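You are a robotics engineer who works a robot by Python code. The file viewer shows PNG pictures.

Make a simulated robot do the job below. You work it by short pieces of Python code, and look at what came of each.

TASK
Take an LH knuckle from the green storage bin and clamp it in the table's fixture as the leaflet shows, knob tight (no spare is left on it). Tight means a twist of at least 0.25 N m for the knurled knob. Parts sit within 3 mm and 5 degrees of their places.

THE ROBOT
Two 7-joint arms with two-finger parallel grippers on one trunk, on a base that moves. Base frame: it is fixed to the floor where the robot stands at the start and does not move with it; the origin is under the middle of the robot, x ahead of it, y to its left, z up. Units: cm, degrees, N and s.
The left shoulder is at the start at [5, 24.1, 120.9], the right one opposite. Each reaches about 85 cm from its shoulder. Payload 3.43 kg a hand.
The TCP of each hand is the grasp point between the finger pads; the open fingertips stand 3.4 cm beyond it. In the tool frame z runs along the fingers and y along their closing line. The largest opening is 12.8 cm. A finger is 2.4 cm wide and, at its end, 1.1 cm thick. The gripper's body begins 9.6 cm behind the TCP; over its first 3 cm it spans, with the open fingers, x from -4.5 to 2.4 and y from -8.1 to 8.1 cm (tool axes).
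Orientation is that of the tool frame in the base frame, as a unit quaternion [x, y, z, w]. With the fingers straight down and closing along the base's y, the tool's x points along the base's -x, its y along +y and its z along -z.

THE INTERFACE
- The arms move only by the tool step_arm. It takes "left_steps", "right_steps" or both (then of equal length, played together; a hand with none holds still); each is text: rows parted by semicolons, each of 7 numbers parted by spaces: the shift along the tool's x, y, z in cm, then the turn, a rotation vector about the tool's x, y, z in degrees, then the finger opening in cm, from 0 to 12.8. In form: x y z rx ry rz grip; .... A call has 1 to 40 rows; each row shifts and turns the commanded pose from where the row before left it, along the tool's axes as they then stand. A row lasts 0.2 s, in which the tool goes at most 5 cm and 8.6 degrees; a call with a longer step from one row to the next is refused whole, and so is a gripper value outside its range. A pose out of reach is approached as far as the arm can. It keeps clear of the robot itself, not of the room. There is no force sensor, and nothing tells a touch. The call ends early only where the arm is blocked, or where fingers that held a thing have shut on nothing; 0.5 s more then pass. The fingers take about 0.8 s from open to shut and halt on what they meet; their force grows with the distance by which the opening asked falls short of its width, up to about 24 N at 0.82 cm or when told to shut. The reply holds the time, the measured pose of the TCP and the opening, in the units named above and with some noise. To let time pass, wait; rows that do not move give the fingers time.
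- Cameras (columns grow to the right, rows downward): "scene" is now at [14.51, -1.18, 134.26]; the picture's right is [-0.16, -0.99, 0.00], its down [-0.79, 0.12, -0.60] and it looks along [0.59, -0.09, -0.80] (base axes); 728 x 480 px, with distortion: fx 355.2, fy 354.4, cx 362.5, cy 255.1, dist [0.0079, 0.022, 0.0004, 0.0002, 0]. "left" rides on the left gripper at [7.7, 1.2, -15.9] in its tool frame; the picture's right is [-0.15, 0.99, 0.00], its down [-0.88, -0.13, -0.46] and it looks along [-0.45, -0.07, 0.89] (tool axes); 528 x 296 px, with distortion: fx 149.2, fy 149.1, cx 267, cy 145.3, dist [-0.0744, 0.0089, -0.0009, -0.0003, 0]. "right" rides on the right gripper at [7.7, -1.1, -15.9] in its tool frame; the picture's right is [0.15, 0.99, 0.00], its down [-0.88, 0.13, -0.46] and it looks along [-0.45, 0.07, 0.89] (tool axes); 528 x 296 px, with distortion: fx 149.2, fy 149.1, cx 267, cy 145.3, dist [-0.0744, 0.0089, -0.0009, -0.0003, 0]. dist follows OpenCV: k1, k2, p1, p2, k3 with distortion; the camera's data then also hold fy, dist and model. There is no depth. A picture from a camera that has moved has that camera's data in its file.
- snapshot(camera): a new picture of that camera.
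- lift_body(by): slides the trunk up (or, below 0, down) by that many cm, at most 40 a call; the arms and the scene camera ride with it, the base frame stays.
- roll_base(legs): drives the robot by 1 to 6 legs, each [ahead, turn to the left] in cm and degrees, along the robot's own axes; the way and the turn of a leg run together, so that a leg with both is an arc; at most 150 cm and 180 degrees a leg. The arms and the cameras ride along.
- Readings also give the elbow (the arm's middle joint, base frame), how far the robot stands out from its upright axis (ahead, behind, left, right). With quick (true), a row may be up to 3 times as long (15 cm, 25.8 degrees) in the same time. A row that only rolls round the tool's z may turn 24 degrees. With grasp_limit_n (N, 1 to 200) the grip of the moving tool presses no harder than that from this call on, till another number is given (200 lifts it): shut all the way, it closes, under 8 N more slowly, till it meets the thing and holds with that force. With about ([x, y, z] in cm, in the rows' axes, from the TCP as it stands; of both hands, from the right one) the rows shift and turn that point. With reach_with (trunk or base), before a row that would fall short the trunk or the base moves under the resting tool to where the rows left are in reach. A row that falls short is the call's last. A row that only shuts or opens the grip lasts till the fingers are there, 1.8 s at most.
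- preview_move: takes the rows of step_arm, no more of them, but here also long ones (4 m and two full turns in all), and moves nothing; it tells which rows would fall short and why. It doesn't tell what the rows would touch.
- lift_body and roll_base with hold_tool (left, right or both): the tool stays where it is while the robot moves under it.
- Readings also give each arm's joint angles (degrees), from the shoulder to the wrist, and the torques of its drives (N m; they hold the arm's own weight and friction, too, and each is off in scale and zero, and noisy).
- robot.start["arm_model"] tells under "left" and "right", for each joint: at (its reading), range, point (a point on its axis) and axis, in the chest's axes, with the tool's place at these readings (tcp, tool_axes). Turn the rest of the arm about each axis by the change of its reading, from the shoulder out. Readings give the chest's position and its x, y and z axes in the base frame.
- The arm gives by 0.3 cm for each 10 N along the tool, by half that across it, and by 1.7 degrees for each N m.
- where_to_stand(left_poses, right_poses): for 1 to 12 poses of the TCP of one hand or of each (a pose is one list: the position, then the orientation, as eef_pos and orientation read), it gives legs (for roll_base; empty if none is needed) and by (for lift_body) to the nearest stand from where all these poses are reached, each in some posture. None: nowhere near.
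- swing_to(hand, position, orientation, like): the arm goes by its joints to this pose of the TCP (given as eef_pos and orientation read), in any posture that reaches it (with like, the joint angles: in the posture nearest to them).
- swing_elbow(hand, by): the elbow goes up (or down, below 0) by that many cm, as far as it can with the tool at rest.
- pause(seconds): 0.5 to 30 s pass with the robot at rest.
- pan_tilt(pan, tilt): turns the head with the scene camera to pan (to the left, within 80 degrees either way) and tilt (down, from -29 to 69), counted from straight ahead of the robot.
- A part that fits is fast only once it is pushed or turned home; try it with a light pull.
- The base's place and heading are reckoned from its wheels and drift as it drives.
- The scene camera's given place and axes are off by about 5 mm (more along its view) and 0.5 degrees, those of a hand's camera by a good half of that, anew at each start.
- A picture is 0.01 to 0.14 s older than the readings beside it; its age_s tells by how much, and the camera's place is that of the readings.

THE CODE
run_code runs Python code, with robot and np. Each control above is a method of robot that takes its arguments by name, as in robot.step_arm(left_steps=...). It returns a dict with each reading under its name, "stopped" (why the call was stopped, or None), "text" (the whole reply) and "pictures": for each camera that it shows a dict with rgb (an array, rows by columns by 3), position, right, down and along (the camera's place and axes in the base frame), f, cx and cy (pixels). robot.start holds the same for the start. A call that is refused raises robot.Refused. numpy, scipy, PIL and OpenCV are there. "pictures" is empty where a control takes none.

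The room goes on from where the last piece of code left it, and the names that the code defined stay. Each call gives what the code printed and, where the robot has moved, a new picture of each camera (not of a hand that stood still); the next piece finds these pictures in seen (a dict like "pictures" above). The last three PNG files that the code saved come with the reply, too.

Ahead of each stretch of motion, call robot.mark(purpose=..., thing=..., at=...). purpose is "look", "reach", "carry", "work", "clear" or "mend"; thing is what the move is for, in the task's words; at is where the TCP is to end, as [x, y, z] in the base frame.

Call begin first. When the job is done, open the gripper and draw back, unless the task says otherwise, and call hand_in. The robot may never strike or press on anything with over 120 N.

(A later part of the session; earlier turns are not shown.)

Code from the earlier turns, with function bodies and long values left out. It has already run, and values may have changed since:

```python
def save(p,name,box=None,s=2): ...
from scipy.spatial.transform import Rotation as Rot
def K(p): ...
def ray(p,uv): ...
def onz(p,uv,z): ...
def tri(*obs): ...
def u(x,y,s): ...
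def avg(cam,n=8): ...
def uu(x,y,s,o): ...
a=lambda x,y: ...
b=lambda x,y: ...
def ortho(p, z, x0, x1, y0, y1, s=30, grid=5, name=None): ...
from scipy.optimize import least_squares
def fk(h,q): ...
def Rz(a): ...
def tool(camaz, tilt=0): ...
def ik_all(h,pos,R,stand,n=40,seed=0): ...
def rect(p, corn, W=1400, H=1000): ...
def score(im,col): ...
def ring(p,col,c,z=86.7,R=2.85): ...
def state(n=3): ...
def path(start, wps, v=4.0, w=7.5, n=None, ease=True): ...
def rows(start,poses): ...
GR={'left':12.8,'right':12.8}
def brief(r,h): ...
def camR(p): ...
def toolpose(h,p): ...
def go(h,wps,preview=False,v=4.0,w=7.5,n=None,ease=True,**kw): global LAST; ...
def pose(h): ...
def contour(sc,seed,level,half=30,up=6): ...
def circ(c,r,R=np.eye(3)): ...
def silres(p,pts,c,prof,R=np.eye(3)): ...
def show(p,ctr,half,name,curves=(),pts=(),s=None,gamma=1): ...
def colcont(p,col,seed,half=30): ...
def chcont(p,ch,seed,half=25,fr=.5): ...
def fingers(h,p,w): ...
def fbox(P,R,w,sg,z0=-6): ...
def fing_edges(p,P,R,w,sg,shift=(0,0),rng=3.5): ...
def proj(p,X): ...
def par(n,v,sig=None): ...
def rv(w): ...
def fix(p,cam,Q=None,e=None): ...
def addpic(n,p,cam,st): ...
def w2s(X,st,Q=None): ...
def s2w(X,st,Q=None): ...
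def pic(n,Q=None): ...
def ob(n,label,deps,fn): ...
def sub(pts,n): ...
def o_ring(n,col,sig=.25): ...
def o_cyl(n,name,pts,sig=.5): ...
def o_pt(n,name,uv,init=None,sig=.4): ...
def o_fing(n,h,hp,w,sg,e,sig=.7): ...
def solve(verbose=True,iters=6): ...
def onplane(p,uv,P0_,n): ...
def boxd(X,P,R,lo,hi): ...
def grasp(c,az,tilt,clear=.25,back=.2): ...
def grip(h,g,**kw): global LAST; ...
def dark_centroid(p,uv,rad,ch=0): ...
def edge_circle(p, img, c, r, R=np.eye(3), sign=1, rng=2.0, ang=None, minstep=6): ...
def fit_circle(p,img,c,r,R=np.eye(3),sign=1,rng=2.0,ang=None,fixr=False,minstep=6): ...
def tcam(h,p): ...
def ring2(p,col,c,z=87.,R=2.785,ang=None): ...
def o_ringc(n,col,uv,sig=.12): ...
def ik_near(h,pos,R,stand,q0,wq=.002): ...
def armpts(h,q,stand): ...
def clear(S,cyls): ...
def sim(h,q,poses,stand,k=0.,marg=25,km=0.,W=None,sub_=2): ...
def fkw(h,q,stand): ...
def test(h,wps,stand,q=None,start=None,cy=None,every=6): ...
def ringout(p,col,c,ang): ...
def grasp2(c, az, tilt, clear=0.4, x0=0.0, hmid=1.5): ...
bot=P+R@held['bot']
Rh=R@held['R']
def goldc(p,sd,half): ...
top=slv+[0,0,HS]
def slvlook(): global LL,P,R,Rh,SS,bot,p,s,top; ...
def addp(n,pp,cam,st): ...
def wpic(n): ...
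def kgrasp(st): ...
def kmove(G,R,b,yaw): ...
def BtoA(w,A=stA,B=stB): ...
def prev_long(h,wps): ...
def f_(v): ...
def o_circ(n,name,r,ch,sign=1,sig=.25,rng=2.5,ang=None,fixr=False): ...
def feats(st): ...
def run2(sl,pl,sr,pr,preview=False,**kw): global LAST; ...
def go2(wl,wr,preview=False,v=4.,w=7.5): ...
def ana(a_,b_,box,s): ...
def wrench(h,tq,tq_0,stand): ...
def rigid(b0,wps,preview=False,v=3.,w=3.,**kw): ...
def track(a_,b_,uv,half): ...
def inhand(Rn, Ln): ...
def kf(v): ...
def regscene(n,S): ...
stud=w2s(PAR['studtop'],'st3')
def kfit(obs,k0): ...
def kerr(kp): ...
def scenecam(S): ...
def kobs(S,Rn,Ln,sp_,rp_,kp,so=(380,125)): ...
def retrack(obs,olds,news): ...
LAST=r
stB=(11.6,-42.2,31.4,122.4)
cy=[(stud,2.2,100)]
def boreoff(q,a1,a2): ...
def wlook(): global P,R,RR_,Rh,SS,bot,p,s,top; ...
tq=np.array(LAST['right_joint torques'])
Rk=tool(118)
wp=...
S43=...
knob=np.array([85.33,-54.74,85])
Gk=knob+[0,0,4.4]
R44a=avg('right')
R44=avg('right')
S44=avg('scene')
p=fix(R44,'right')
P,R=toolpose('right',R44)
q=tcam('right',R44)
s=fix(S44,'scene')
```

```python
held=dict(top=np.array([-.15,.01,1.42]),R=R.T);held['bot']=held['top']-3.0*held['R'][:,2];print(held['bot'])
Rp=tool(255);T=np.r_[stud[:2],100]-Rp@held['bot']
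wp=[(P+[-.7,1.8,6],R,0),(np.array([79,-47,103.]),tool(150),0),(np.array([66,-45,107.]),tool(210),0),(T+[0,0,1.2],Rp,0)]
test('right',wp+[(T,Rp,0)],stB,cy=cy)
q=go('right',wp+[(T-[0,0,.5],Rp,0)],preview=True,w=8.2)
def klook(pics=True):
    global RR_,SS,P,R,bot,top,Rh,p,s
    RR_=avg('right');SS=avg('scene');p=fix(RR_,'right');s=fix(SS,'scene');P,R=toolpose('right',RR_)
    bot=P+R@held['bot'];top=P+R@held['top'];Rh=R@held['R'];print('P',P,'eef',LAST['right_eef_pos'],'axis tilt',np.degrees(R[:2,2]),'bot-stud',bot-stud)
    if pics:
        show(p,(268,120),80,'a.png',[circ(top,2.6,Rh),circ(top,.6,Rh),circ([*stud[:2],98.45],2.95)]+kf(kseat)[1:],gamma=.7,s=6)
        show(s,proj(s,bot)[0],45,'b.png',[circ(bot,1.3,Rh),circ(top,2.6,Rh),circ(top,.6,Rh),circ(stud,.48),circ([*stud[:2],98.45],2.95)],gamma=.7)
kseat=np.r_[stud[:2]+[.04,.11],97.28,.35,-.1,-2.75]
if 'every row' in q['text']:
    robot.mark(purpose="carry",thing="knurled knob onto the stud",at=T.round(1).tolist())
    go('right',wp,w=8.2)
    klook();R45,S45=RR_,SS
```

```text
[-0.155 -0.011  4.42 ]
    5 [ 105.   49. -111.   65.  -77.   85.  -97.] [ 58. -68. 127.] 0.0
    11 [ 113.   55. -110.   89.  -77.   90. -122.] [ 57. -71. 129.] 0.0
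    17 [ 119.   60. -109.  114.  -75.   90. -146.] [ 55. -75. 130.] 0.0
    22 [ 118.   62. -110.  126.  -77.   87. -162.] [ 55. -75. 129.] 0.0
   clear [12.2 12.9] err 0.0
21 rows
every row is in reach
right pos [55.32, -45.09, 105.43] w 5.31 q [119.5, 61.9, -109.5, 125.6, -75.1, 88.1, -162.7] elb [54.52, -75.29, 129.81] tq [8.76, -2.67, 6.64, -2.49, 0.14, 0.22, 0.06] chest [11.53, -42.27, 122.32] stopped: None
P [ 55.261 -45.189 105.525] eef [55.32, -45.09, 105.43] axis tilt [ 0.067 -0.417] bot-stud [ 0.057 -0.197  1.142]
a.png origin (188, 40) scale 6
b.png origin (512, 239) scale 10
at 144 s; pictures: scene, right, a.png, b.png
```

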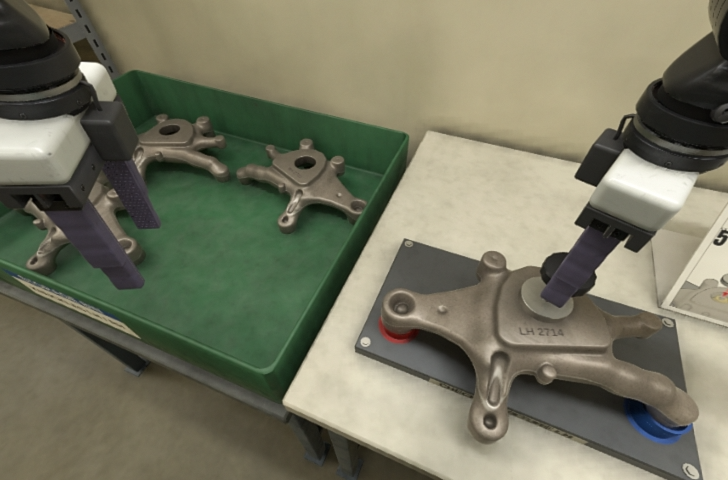

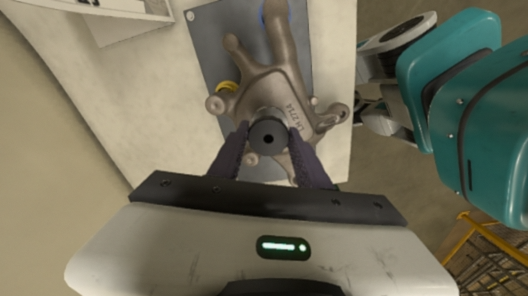

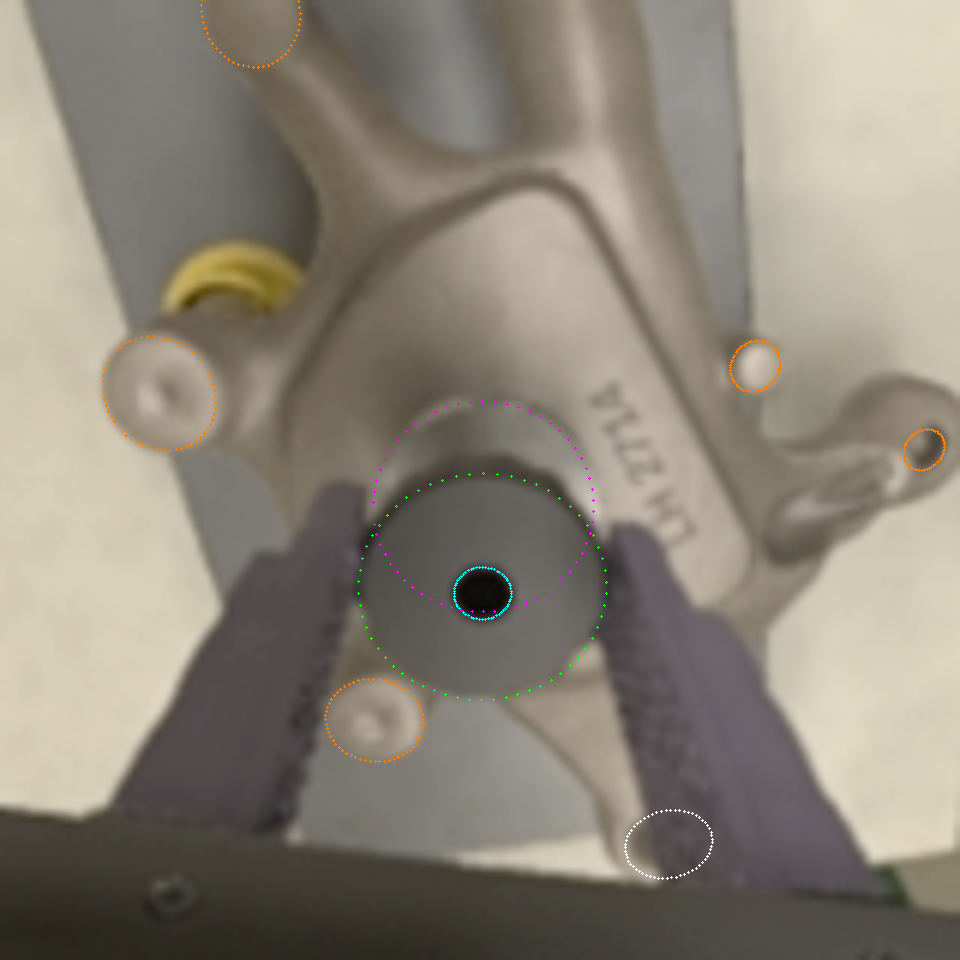

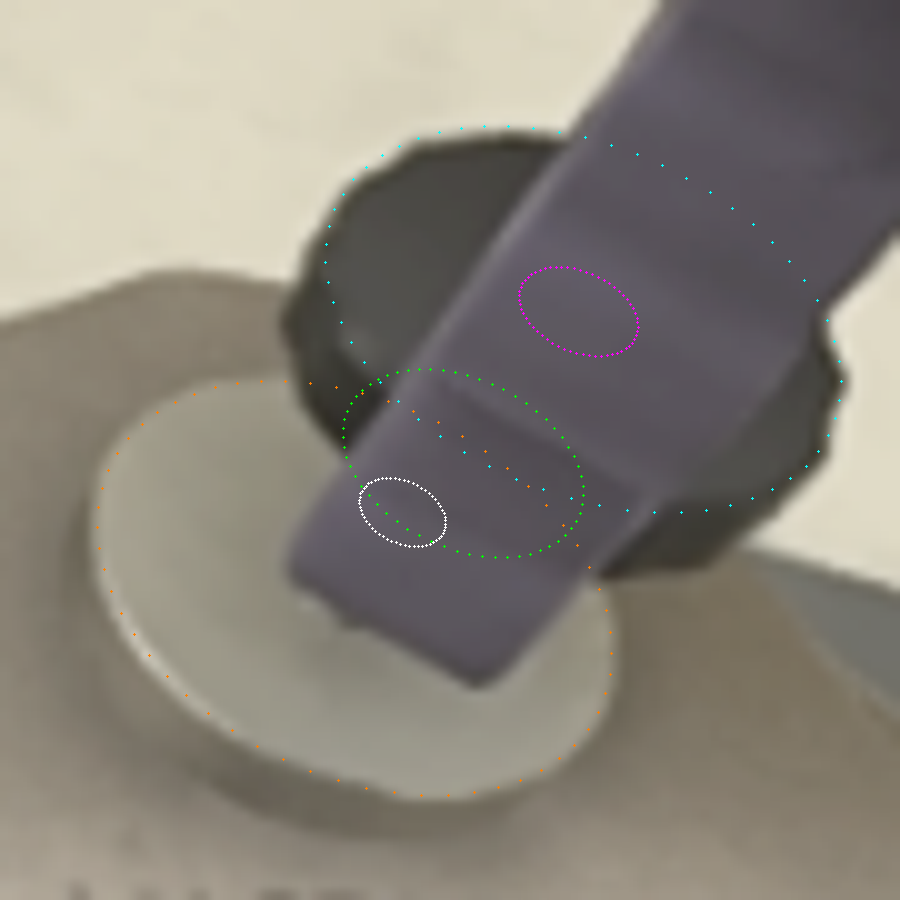

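```python
tqf=np.array(LAST['right_joint torques'])
Tt=np.r_[stud[:2]+[-.02,-.02],99.96]-Rp@held['bot']
go('right',[(Tt+[0,0,.5],Rp,0),(Tt+[0,0,-.4],Rp,0)],v=.45)
print(wrench('right',LAST['right_joint torques'],tqf,stB))
klook();R46,S46=RR_,SS
```

```text
right pos [55.22, -45.16, 103.99] w 5.31 q [117.3, 62.3, -110.3, 126.1, -77.3, 86.0, -162.5] elb [54.79, -75.28, 128.79] tq [8.26, -3.09, 6.46, -2.22, 0.01, 0.24, 0.0] chest [11.53, -42.27, 122.32] stopped: None
(array([-0.4,  1.2, -1.6]), array([-0.26, -0.18,  0.07]))
P [ 55.372 -45.079 103.856] eef [55.22, -45.16, 103.99] axis tilt [-0.141  0.059] bot-stud [ 0.152 -0.051 -0.526]
a.png origin (188, 40) scale 6
b.png origin (505, 246) scale 10
at 146 s; pictures: scene, right, a.png, b.png
```

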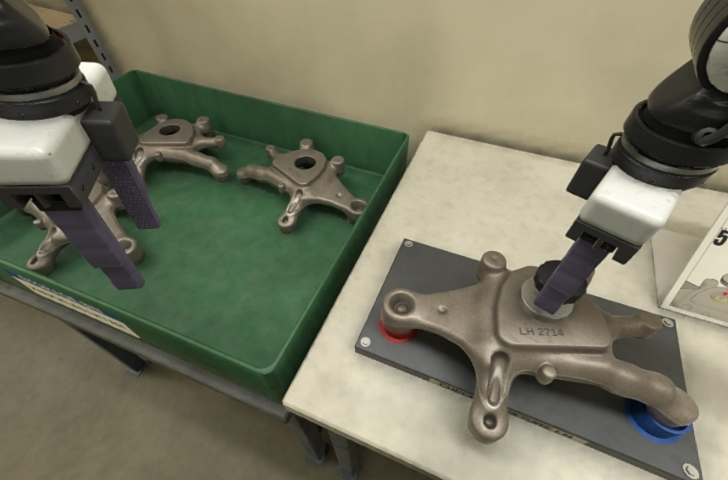

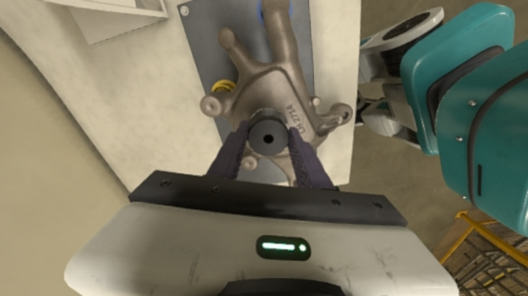

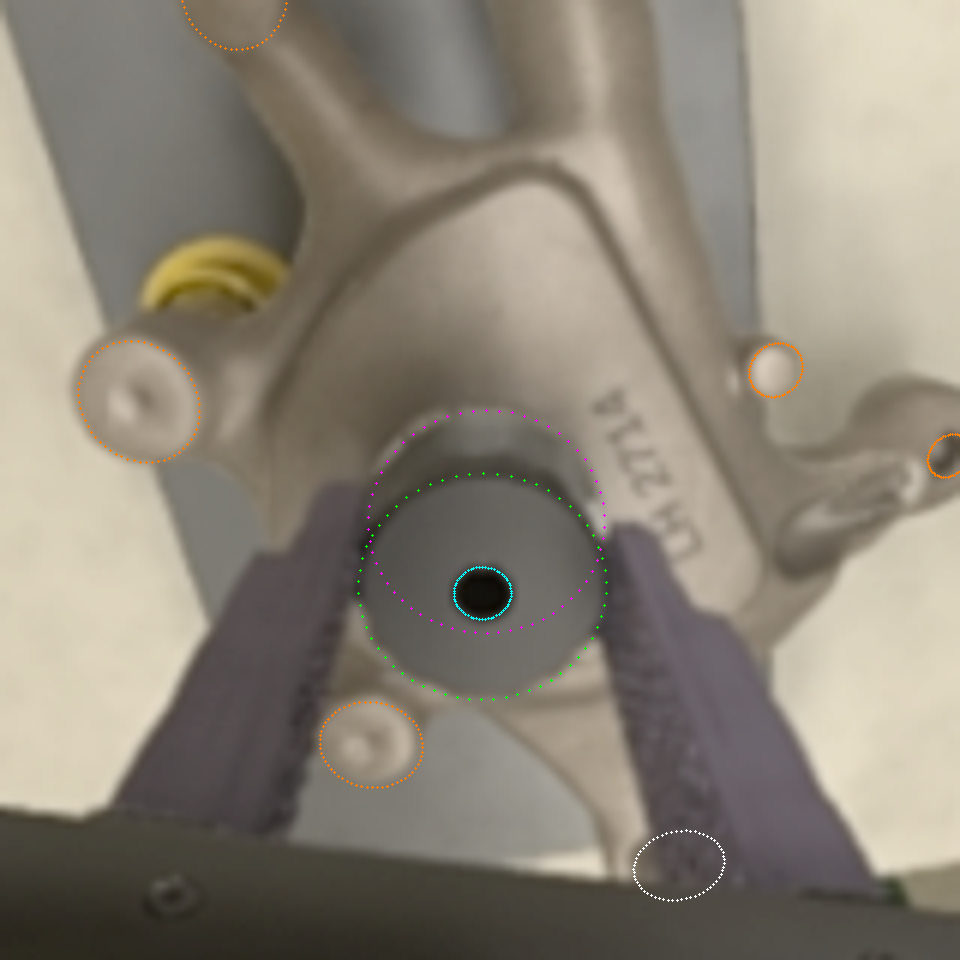

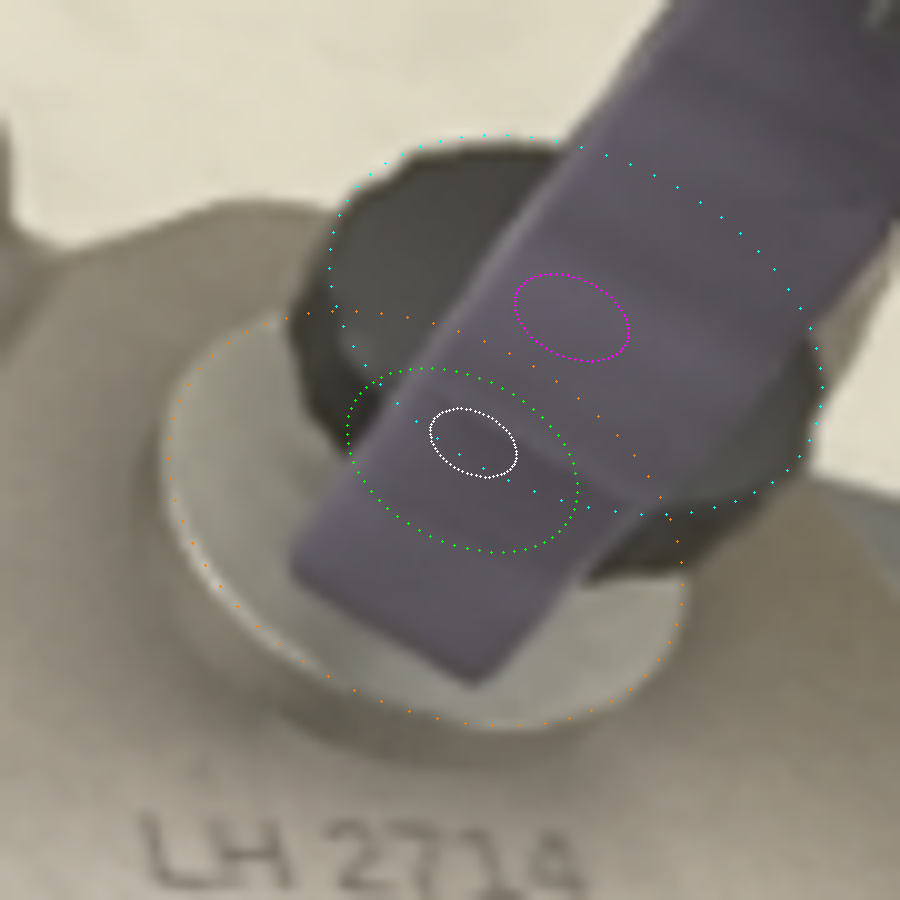

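```python
def stepR(txt,**kw):
    global LAST
    r=robot.step_arm(right_steps=txt,**kw);LAST=r;return r
for i in range(3):
    r=stepR('0 0 0.25 0 0 0 0');F=wrench('right',r['right_joint torques'],tqf,stB);print(r['right_eef_pos'],pose('right')[0],r['right_joint torques'],F,r['stopped'])
    if F[0][2]<-5: break
klook(False)
```

```text
[55.29, -45.02, 103.69] [ 55.396 -45.005 103.656] [7.46, -2.3, 6.08, -2.2, -0.13, 0.24, 0.01] (array([ 0. , -1.4, -4.1]), array([ 0.46, -0.17,  0.08])) None
[55.28, -45.03, 103.69] [ 55.387 -45.006 103.661] [5.76, -3.44, 4.53, -1.91, -0.05, -0.03, 0.01] (array([ 0.2,  3.5, -9.9]), array([-0.5 , -0.09,  0.07])) None
P [ 55.387 -45.006 103.661] eef [55.28, -45.03, 103.69] axis tilt [-0.157  0.102] bot-stud [ 0.166  0.026 -0.72 ]
at 146 s; pictures: scene
```

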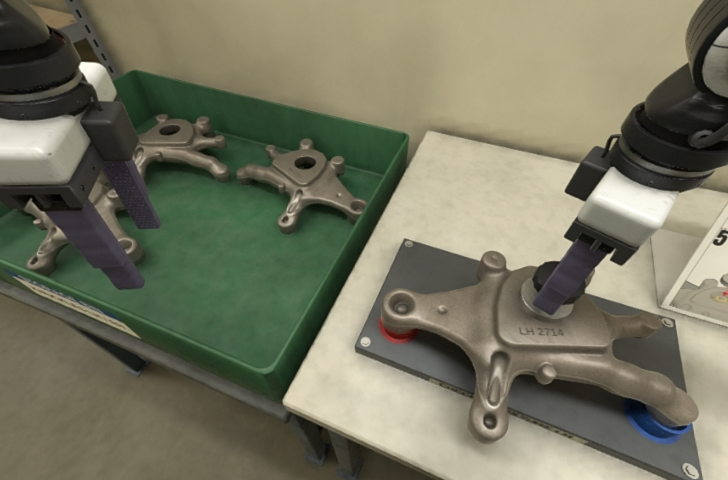

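```python
S47=SS;R47=RR_
robot.mark(purpose="work",thing="screw the knurled knob down",at=[55.3,-44.9,102.9])
def roll(deg,g,step=23.9):
    n=int(np.ceil(abs(deg)/step+1)) if abs(deg)>2*step else int(np.ceil(abs(deg)/step));w_=np.ones(n)
    if abs(deg)>2*step: w_[0]=w_[-1]=.5
    return ';'.join('0 0 0 0 0 %.3f %g'%(x,g) for x in deg*w_/w_.sum())
print(robot.preview_move(right_steps=roll(328,0))['text'])
r=stepR(roll(328,0),about=[-.14,0,0]);brief(r,'right');print(r['t'],wrench('right',r['right_joint torques'],tqf,stB))
klook();R48,S48=RR_,SS
```

```text
every row is in reach
right pos [55.36, -45.03, 103.56] w 5.29 q [130.2, 58.5, -126.3, 126.2, -74.1, 78.1, 163.9] elb [53.93, -74.63, 132.97] tq [6.25, -3.88, 4.87, -2.42, 0.28, 0.01, 0.09] chest [11.51, -42.27, 122.38] stopped: None
149.9 (array([ 1.7,  7. , -7.6]), array([-1.49,  0.51, -0.04]))
P [ 55.365 -44.963 103.522] eef [55.36, -45.03, 103.56] axis tilt [-0.025  0.088] bot-stud [ 0.069  0.073 -0.859]
a.png origin (188, 40) scale 6
b.png origin (503, 248) scale 10
at 150 s; pictures: scene, right, a.png, b.png
```

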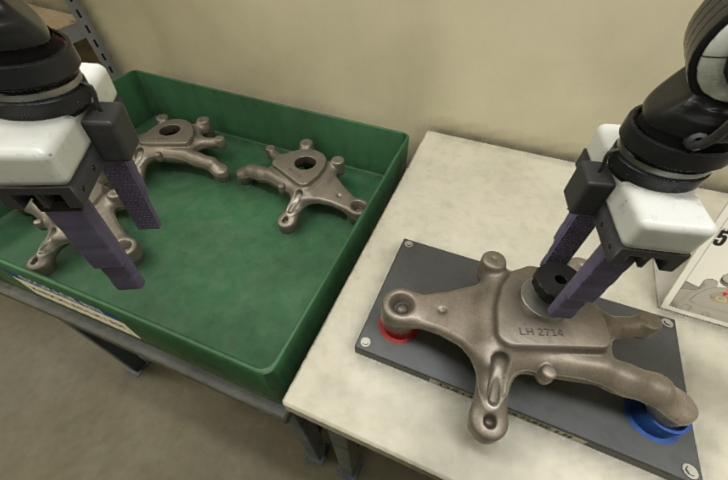

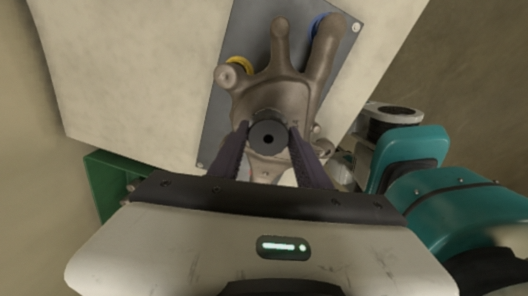

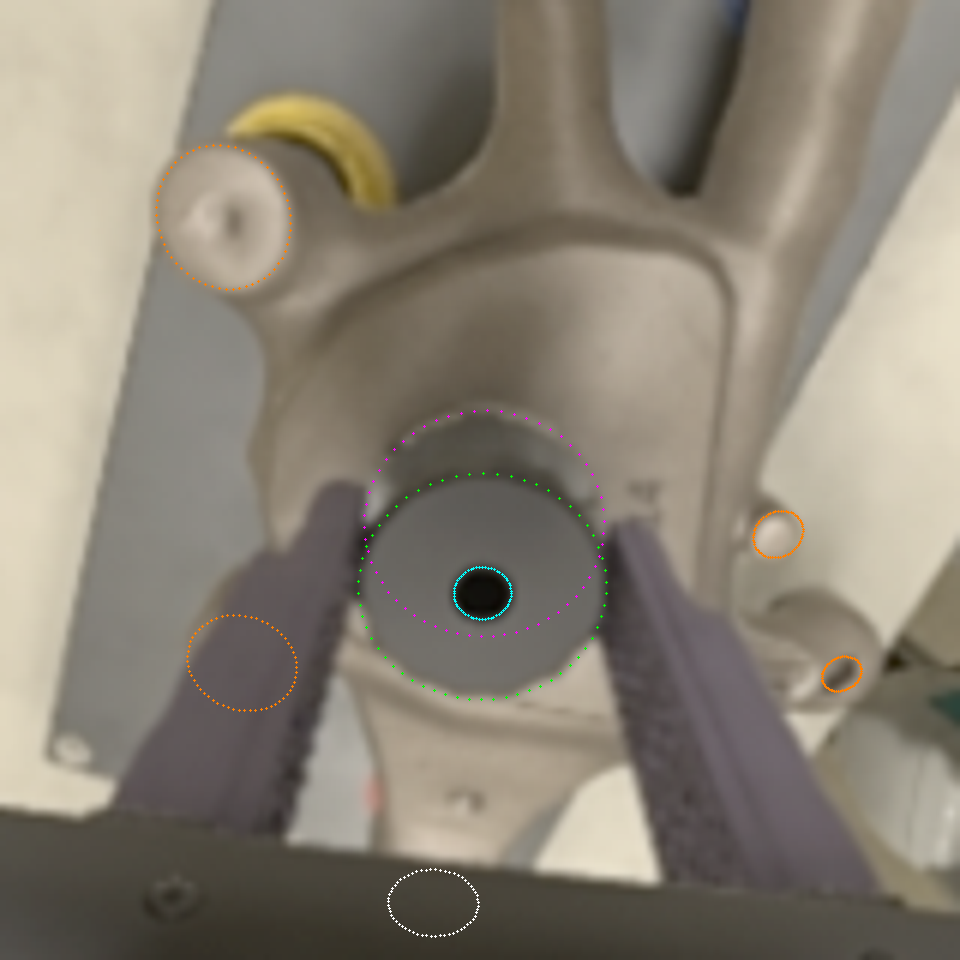

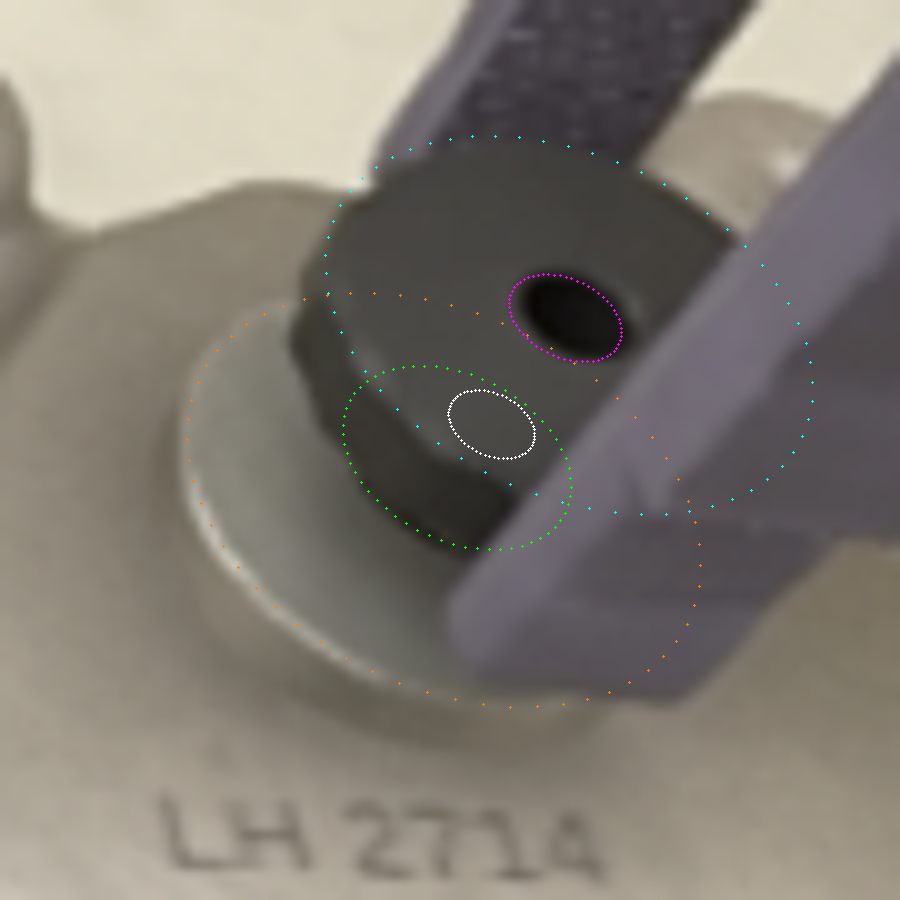

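```python
Rt=np.diag([1.,-1,-1])
def knobz(S,z0):
    s=fix(S,'scene');f=fit_circle(s,s['rgb'][...,1],[*stud[:2],z0],.6,rng=3,minstep=2);uv=proj(s,f[0])[0]
    ref=fix(S43,'scene');sh_=np.mean([track(S43,S,c,h_)[0] for c,h_ in(((489,418),12),((402,305),12),((546,374),10))],0)
    g=least_squares(lambda z:proj(ref,[*stud[:2],z[0]])[0]-(uv-sh_),[z0]);return round(g.x[0],3),g.fun.round(2),f[2]
def knobt(Rn,zt_):
    q=tcam('right',Rn);f=fit_circle(q,q['rgb'][...,1],[-.05,0,zt_],.6,Rt,rng=3.5,minstep=2);return f[0].round(3),round(f[1],3),f[2]
print(knobz(S48,102.1))
r=stepR('0 0 0 0 0 0 7.2');GR['right']=7.2;brief(r,'right')
S49=avg('scene');R49=avg('right');zk=knobz(S49,102.1);print(zk,pose('right')[0],knobt(R49,pose('right')[0][2]-zk[0]))
r=stepR(roll(-328,7.2));brief(r,'right')
R50=avg('right');print(pose('right')[0],knobt(R50,pose('right')[0][2]-zk[0]))
```

```text
(np.float64(102.255), array([-0.14, -0.11]), 57)
right pos [55.36, -45.11, 103.38] w 7.2 q [130.0, 58.5, -126.5, 126.2, -74.3, 77.8, 164.2] elb [54.13, -74.31, 132.75] tq [8.33, -3.91, 6.23, -2.43, -0.05, 0.13, -0.04] chest [11.51, -42.28, 122.37] stopped: None
(np.float64(102.274), array([-0.21, -0.16]), 60) [ 55.358 -45.065 103.279] (array([-0.078, -0.02 ,  1.005]), np.float64(0.622), 51)
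right pos [55.34, -45.13, 103.44] w 7.2 q [114.4, 62.6, -108.0, 126.2, -78.6, 86.7, -162.2] elb [54.91, -75.19, 128.5] tq [8.54, -2.87, 6.16, -2.08, -0.06, 0.09, 0.05] chest [11.52, -42.27, 122.41] stopped: None
[ 55.451 -45.039 103.412] (array([-0.109,  0.04 ,  1.138]), np.float64(0.616), 60)
at 154 s; pictures: scene, right
```

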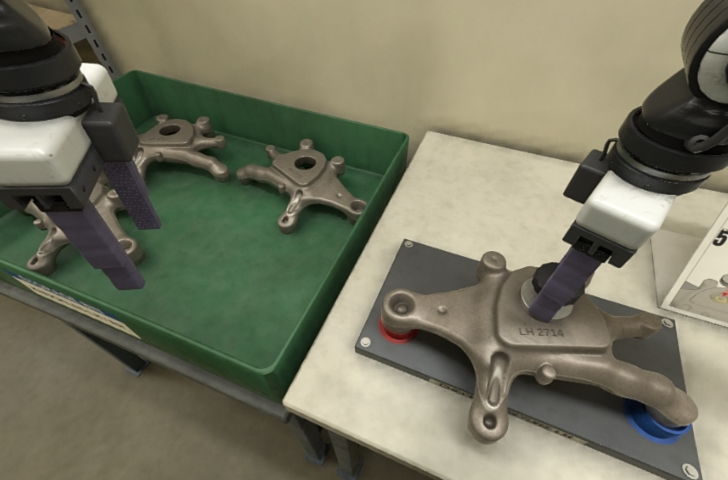

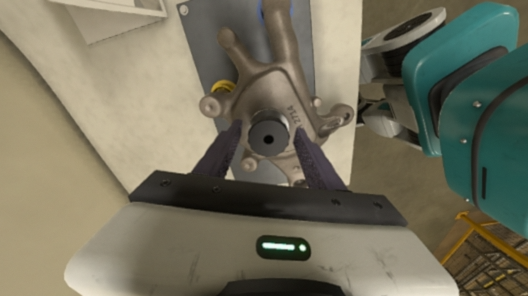

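```python
def report():
    global SS,RR_,zk
    r=LAST;SS=avg('scene');RR_=avg('right');zk=knobz(SS,zk[0]-.1)
    print('t',r['t'],'pos',r['right_eef_pos'],'w',r['right_width'],'q7',r['right_joint angles'][6],'tq7',r['right_joint torques'][6],'F',wrench('right',r['right_joint torques'],tqf,stB)[0],'knob top',zk,'in hand',knobt(RR_,1.2),r['stopped'])
r=stepR('-0.09 0.03 0 0 0 0 7.2;0 0 0 0 0 0 0;'+roll(328,0));GR['right']=0;report();S51,R51=SS,RR_
```

```text
t 158.3 pos [55.35, -45.0, 103.28] w 5.31 q7 164.2 tq7 0.1 F [-0.9  6.1  3.1] knob top (np.float64(102.136), array([-0.31, -0.24]), 58) in hand (array([-0.07 ,  0.003,  1.2  ]), np.float64(0.621), 60) None
at 158 s; pictures: scene, right
```

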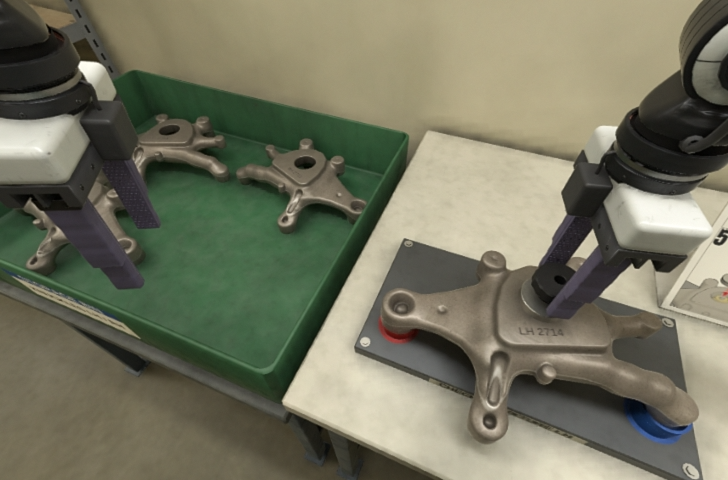

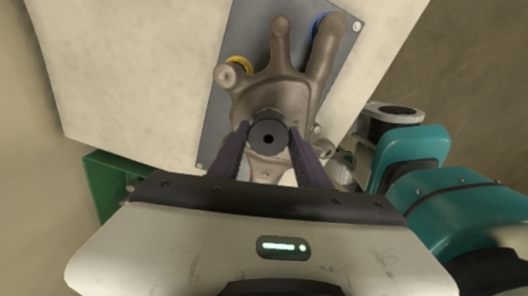

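```python
def cycle(back=328,fwd=328,dz=.15):
    r=stepR('0 0 0 0 0 0 7.2;'+roll(-back,7.2)+';0 0 %g 0 0 0 7.2;0 0 0 0 0 0 0;'%dz+roll(fwd,0));report();return r
for i in range(2):
    z0=zk[0];r=cycle()
    if r['stopped'] or r['right_joint torques'][6]>.3 or z0-zk[0]<.07: break
```

```text
t 167.2 pos [55.33, -44.89, 103.09] w 5.27 q7 164.1 tq7 -0.07 F [2.3 3.  8.7] knob top (np.float64(101.956), array([-0.41, -0.32]), 60) in hand (array([-0.028, -0.   ,  1.2  ]), np.float64(0.616), 60) None
t 175.5 pos [55.34, -44.91, 103.12] w 5.25 q7 164.5 tq7 0.09 F [-0.5  2.7  3. ] knob top (np.float64(101.83), array([-0.39, -0.3 ]), 59) in hand (array([ 0.044, -0.015,  1.2  ]), np.float64(0.612), 60) None
at 175 s; pictures: scene
```

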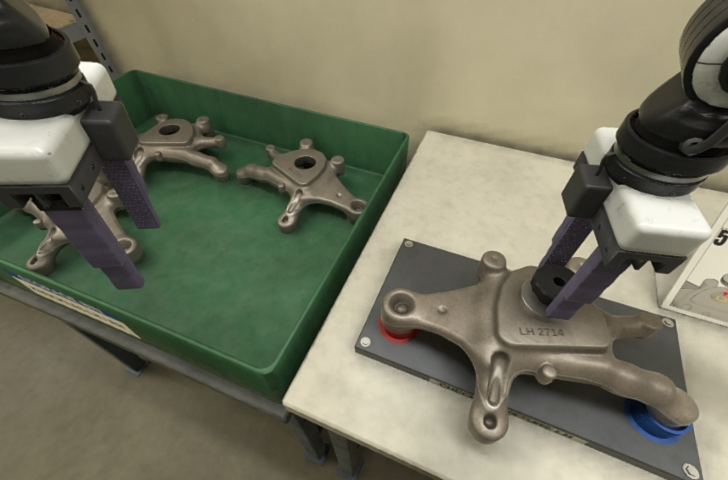

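```python
z0=zk[0];r=cycle()
if not(r['stopped'] or r['right_joint torques'][6]>.3 or z0-zk[0]<.07):
    r=cycle(fwd=165)
```

```text
t 185.2 pos [55.33, -44.89, 103.14] w 5.29 q7 164.0 tq7 0.19 F [ 1.4  7.3 -7.9] knob top (np.float64(101.685), array([-0.24, -0.18]), 57) in hand (array([ 0.107, -0.033,  1.2  ]), np.float64(0.597), 60) None
t 192.5 pos [55.37, -44.94, 102.91] w 5.18 q7 1.7 tq7 0.46 F [ 1.  -1.  -1.1] knob top (np.float64(101.718), array([-0.52, -0.4 ]), 22) in hand (array([-0.02 ,  0.005,  1.2  ]), np.float64(0.631), 60) None
at 193 s; pictures: scene, right
```

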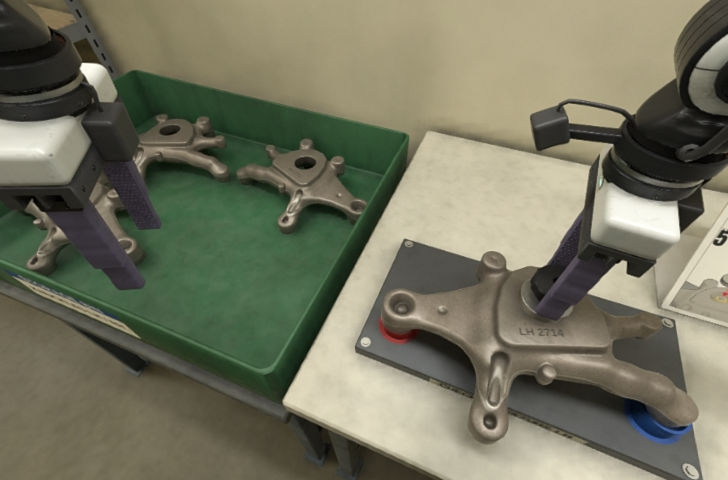

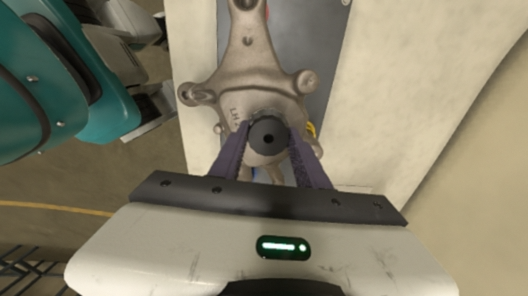

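```python
import inspect
r=robot.snapshot(camera='right')
print(r['text'])
print(roll(20,0))
from PIL import Image
Image.fromarray(r['pictures']['right']['rgb']).resize((1056,592)).save('a.png')
```

```text
taken
0 0 0 0 0 20.000 0
at 193 s; pictures: a.png
```

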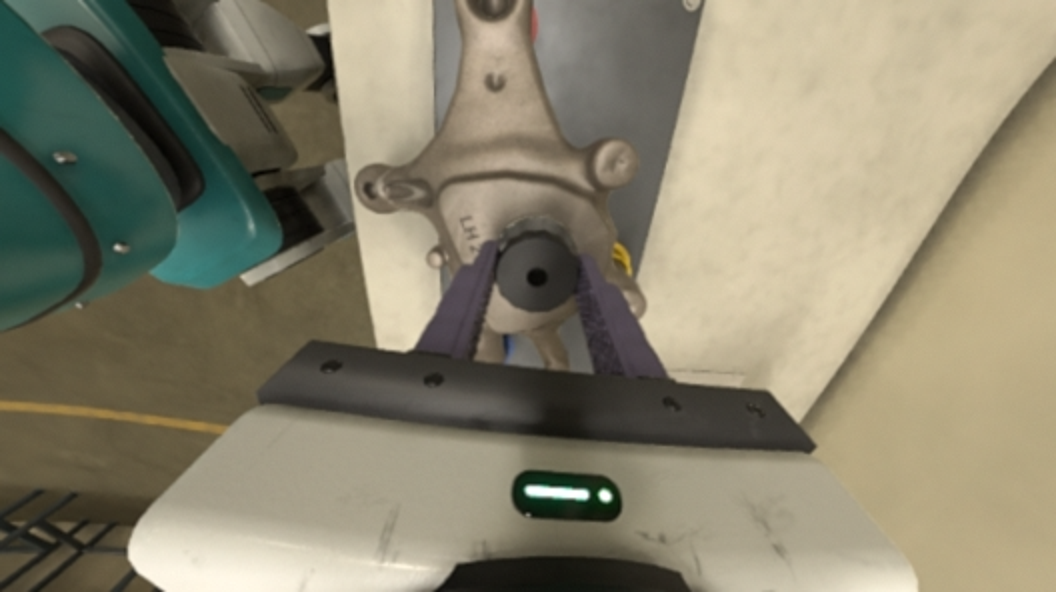

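```python
R0=avg('right');S0=avg('scene')
print(LAST['right_joint torques'],LAST['right_joint angles'])
robot.mark(purpose="work",thing="knurled knob",at=[55.4,-44.9,102.9])
r=stepR('0 0 0 0 0 7.5 0;0 0 0 0 0 7.5 0')
print(r['right_joint torques'],r['right_joint angles'],r['stopped'])
report()
a=Image.fromarray(np.uint8(R0['rgb'])).crop((218,85,318,185)).resize((600,600),Image.BICUBIC)
b=Image.fromarray(np.uint8(RR_['rgb'])).crop((218,85,318,185)).resize((600,600),Image.BICUBIC)
im=Image.new('RGB',(1200,600));im.paste(a,(0,0));im.paste(b,(600,0));im.save('a.png')
```

```text
[8.34, -2.16, 5.8, -3.04, 0.06, 0.68, 0.46] [119.5, 61.5, -115.3, 126.4, -78.2, 82.5, 1.7]
[8.38, -3.26, 6.42, -3.19, 0.11, 0.14, 0.59] [120.9, 61.4, -116.9, 126.7, -77.9, 81.9, 16.5] None
t 193.3 pos [55.21, -45.0, 102.83] w 5.35 q7 16.5 tq7 0.59 F [ 0.8  4.7 -1.2] knob top (np.float64(102.1), array([-21.8 , -16.89]), 21) in hand (array([0.134, 0.013, 1.2  ]), np.float64(0.64), 49) None
at 193 s; pictures: scene, right, a.png
```

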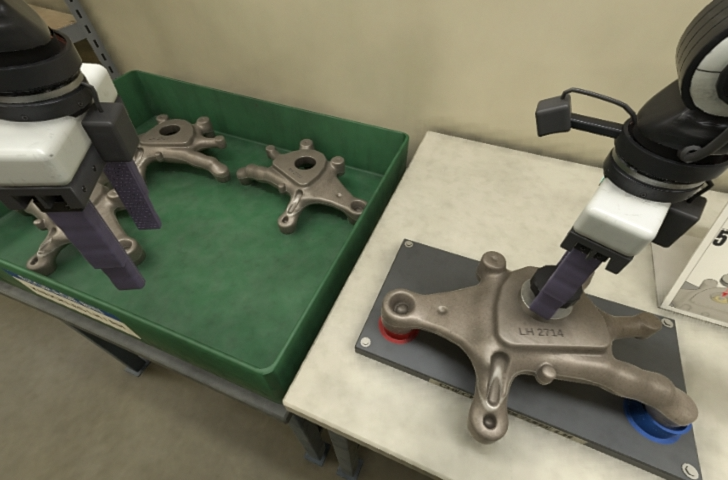

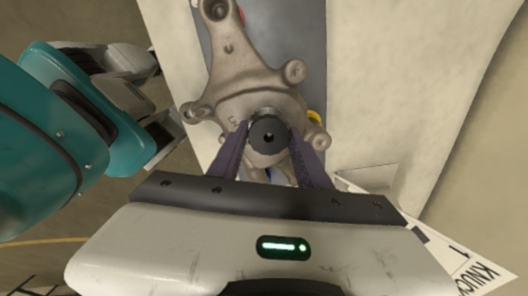

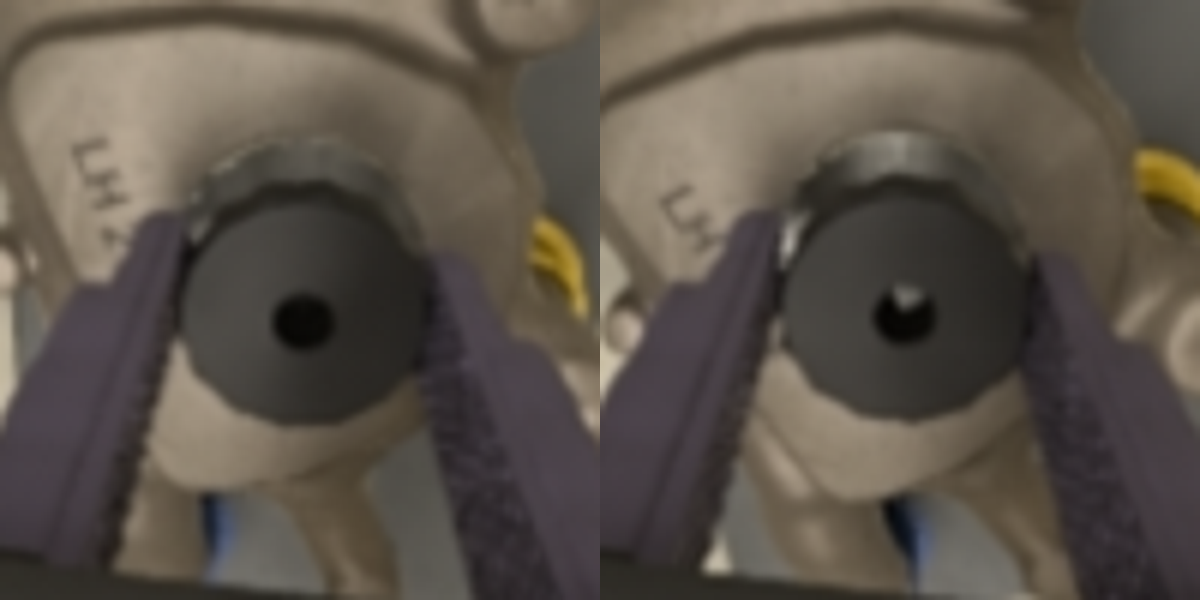

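```python
r=robot.snapshot(camera='right');print([k for k in r.keys()])
```

```text
['stopped', 'text', 'taken', 'pictures']
at 193 s; pictures: none, as the robot has not moved
```

```python
import cv2
def rim(Rn):
    q=tcam('right',Rn);c=knobt(Rn,1.2)[0]
    ang=np.radians(np.arange(0,360,.5));rad=np.arange(2.0,3.4,.01)
    A,Rr=np.meshgrid(ang,rad)
    X=np.stack([c[0]+Rr*np.cos(A),c[1]+Rr*np.sin(A),np.full_like(A,1.2)],-1).reshape(-1,3)
    uv=proj(q,X).reshape(*A.shape,2).astype(np.float32)
    return cv2.remap(q['rgb'],uv[...,0],uv[...,1],cv2.INTER_CUBIC)
u0,u1=rim(R0),rim(RR_)
im=np.vstack([u0,u1]);im=np.clip(im.astype(float)*1.6,0,255).astype(np.uint8)
Image.fromarray(im).resize((1440,840)).save('a.png')
for u in (u0,u1):
    g=u[...,0].astype(float)
    cols=np.arange(2*130,2*235)
    e=[]
    for c in cols:
        p=g[:,c];lo=p[10:30].mean();hi=p[105:125].mean();t=(lo+hi)/2
        i=np.argmax(p>t);e.append(2+.01*i)
    e=np.array(e);a=cols/2
    e2=e-np.polyval(np.polyfit(a,e,2),a)
    for n in (10,12,14,16):
        z=(e2*np.exp(1j*n*np.radians(a))).mean();print(n,round(abs(z),4),round(np.degrees(np.angle(z))/n,1),end=' | ')
    print()
```

```text
10 0.0008 10.7 | 12 0.0115 0.0 | 14 0.0152 1.3 | 16 0.0059 3.5 | 
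10 0.0042 9.0 | 12 0.013 13.5 | 14 0.0175 -12.7 | 16 0.0068 -10.7 |
at 193 s; pictures: a.png
```

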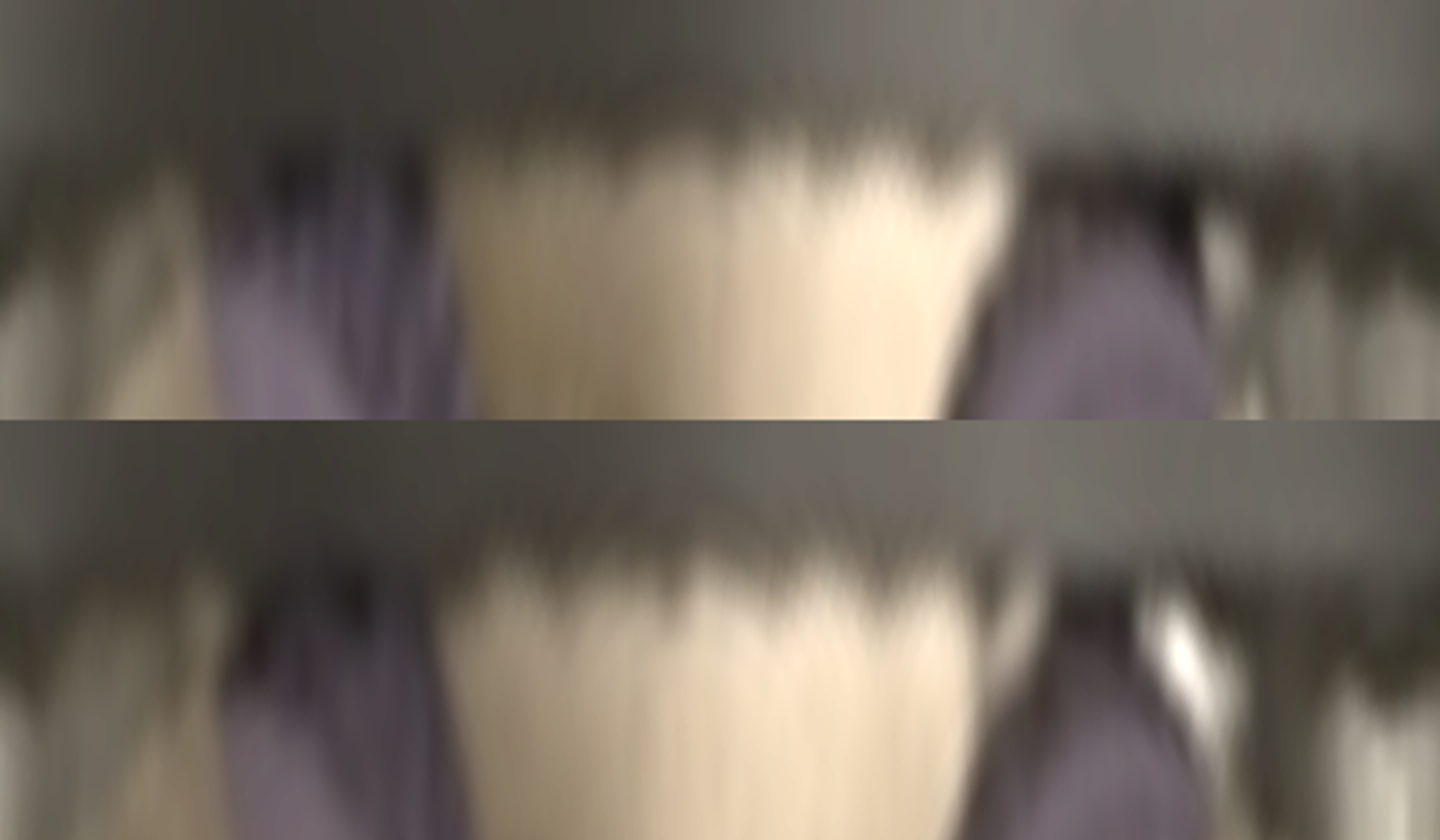

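```python
P,R=pose('right');print(P,R.round(2),LAST['right_elbow'] if 'right_elbow' in LAST else [k for k in LAST])
GR['right']=7.5
WPS=[(P+[0,0,5.5],R,7.5),(np.array([53,-57,114.]),R,7.5)]
go('right',WPS,preview=True)
```

```text
[ 55.284 -44.976 102.798] [[ 0.25  0.97 -0.  ]
 [ 0.97 -0.25  0.01]
 [ 0.   -0.   -1.  ]] [54.5, -74.73, 129.98]
7 rows
every row is in reach
at 193 s; pictures: scene
```

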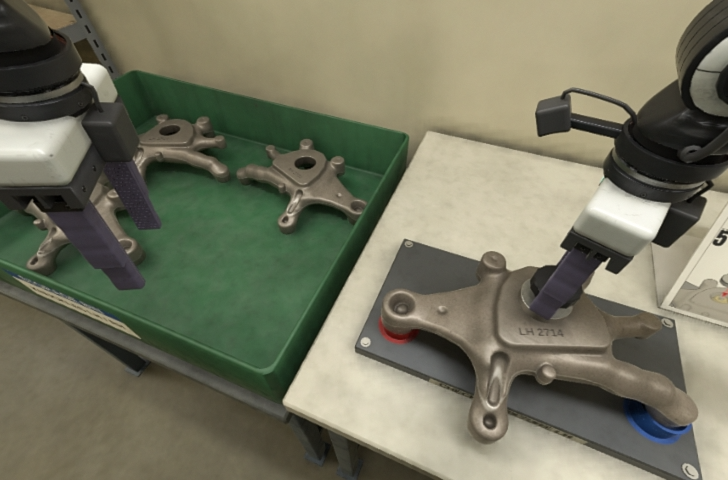

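```python
robot.mark(purpose="clear",thing="knurled knob",at=[52,-54,115])
r=stepR('0 0 0 0 0 0 7.5');print(r['right_joint torques'],r['right_width'],r['stopped'])
P,R=pose('right')
r=go('right',[(P+[0,0,6],R,7.5),(np.array([52,-54,115.]),R,7.5)])
print(r['right_joint torques'])
SF=avg('scene');print(knobz(SF,101.6))
Image.fromarray(SF['rgb']).crop((340,220,728,480)).resize((1552,1040),Image.BICUBIC).save('a.png')
```

```text
[8.86, -3.45, 6.24, -2.47, 0.06, 0.1, 0.04] 7.56 None
right pos [52.03, -53.94, 114.92] w 7.56 q [139.2, 77.5, -105.2, 130.5, -60.0, 107.2, 12.9] elb [49.19, -82.55, 128.67] tq [5.16, -6.68, 5.36, -3.61, 0.11, 0.16, -0.01] chest [11.62, -42.18, 122.39] stopped: None
[5.16, -6.68, 5.36, -3.61, 0.11, 0.16, -0.01]
(np.float64(101.725), array([-0.34, -0.27]), 60)
at 196 s; pictures: scene, right, a.png
```

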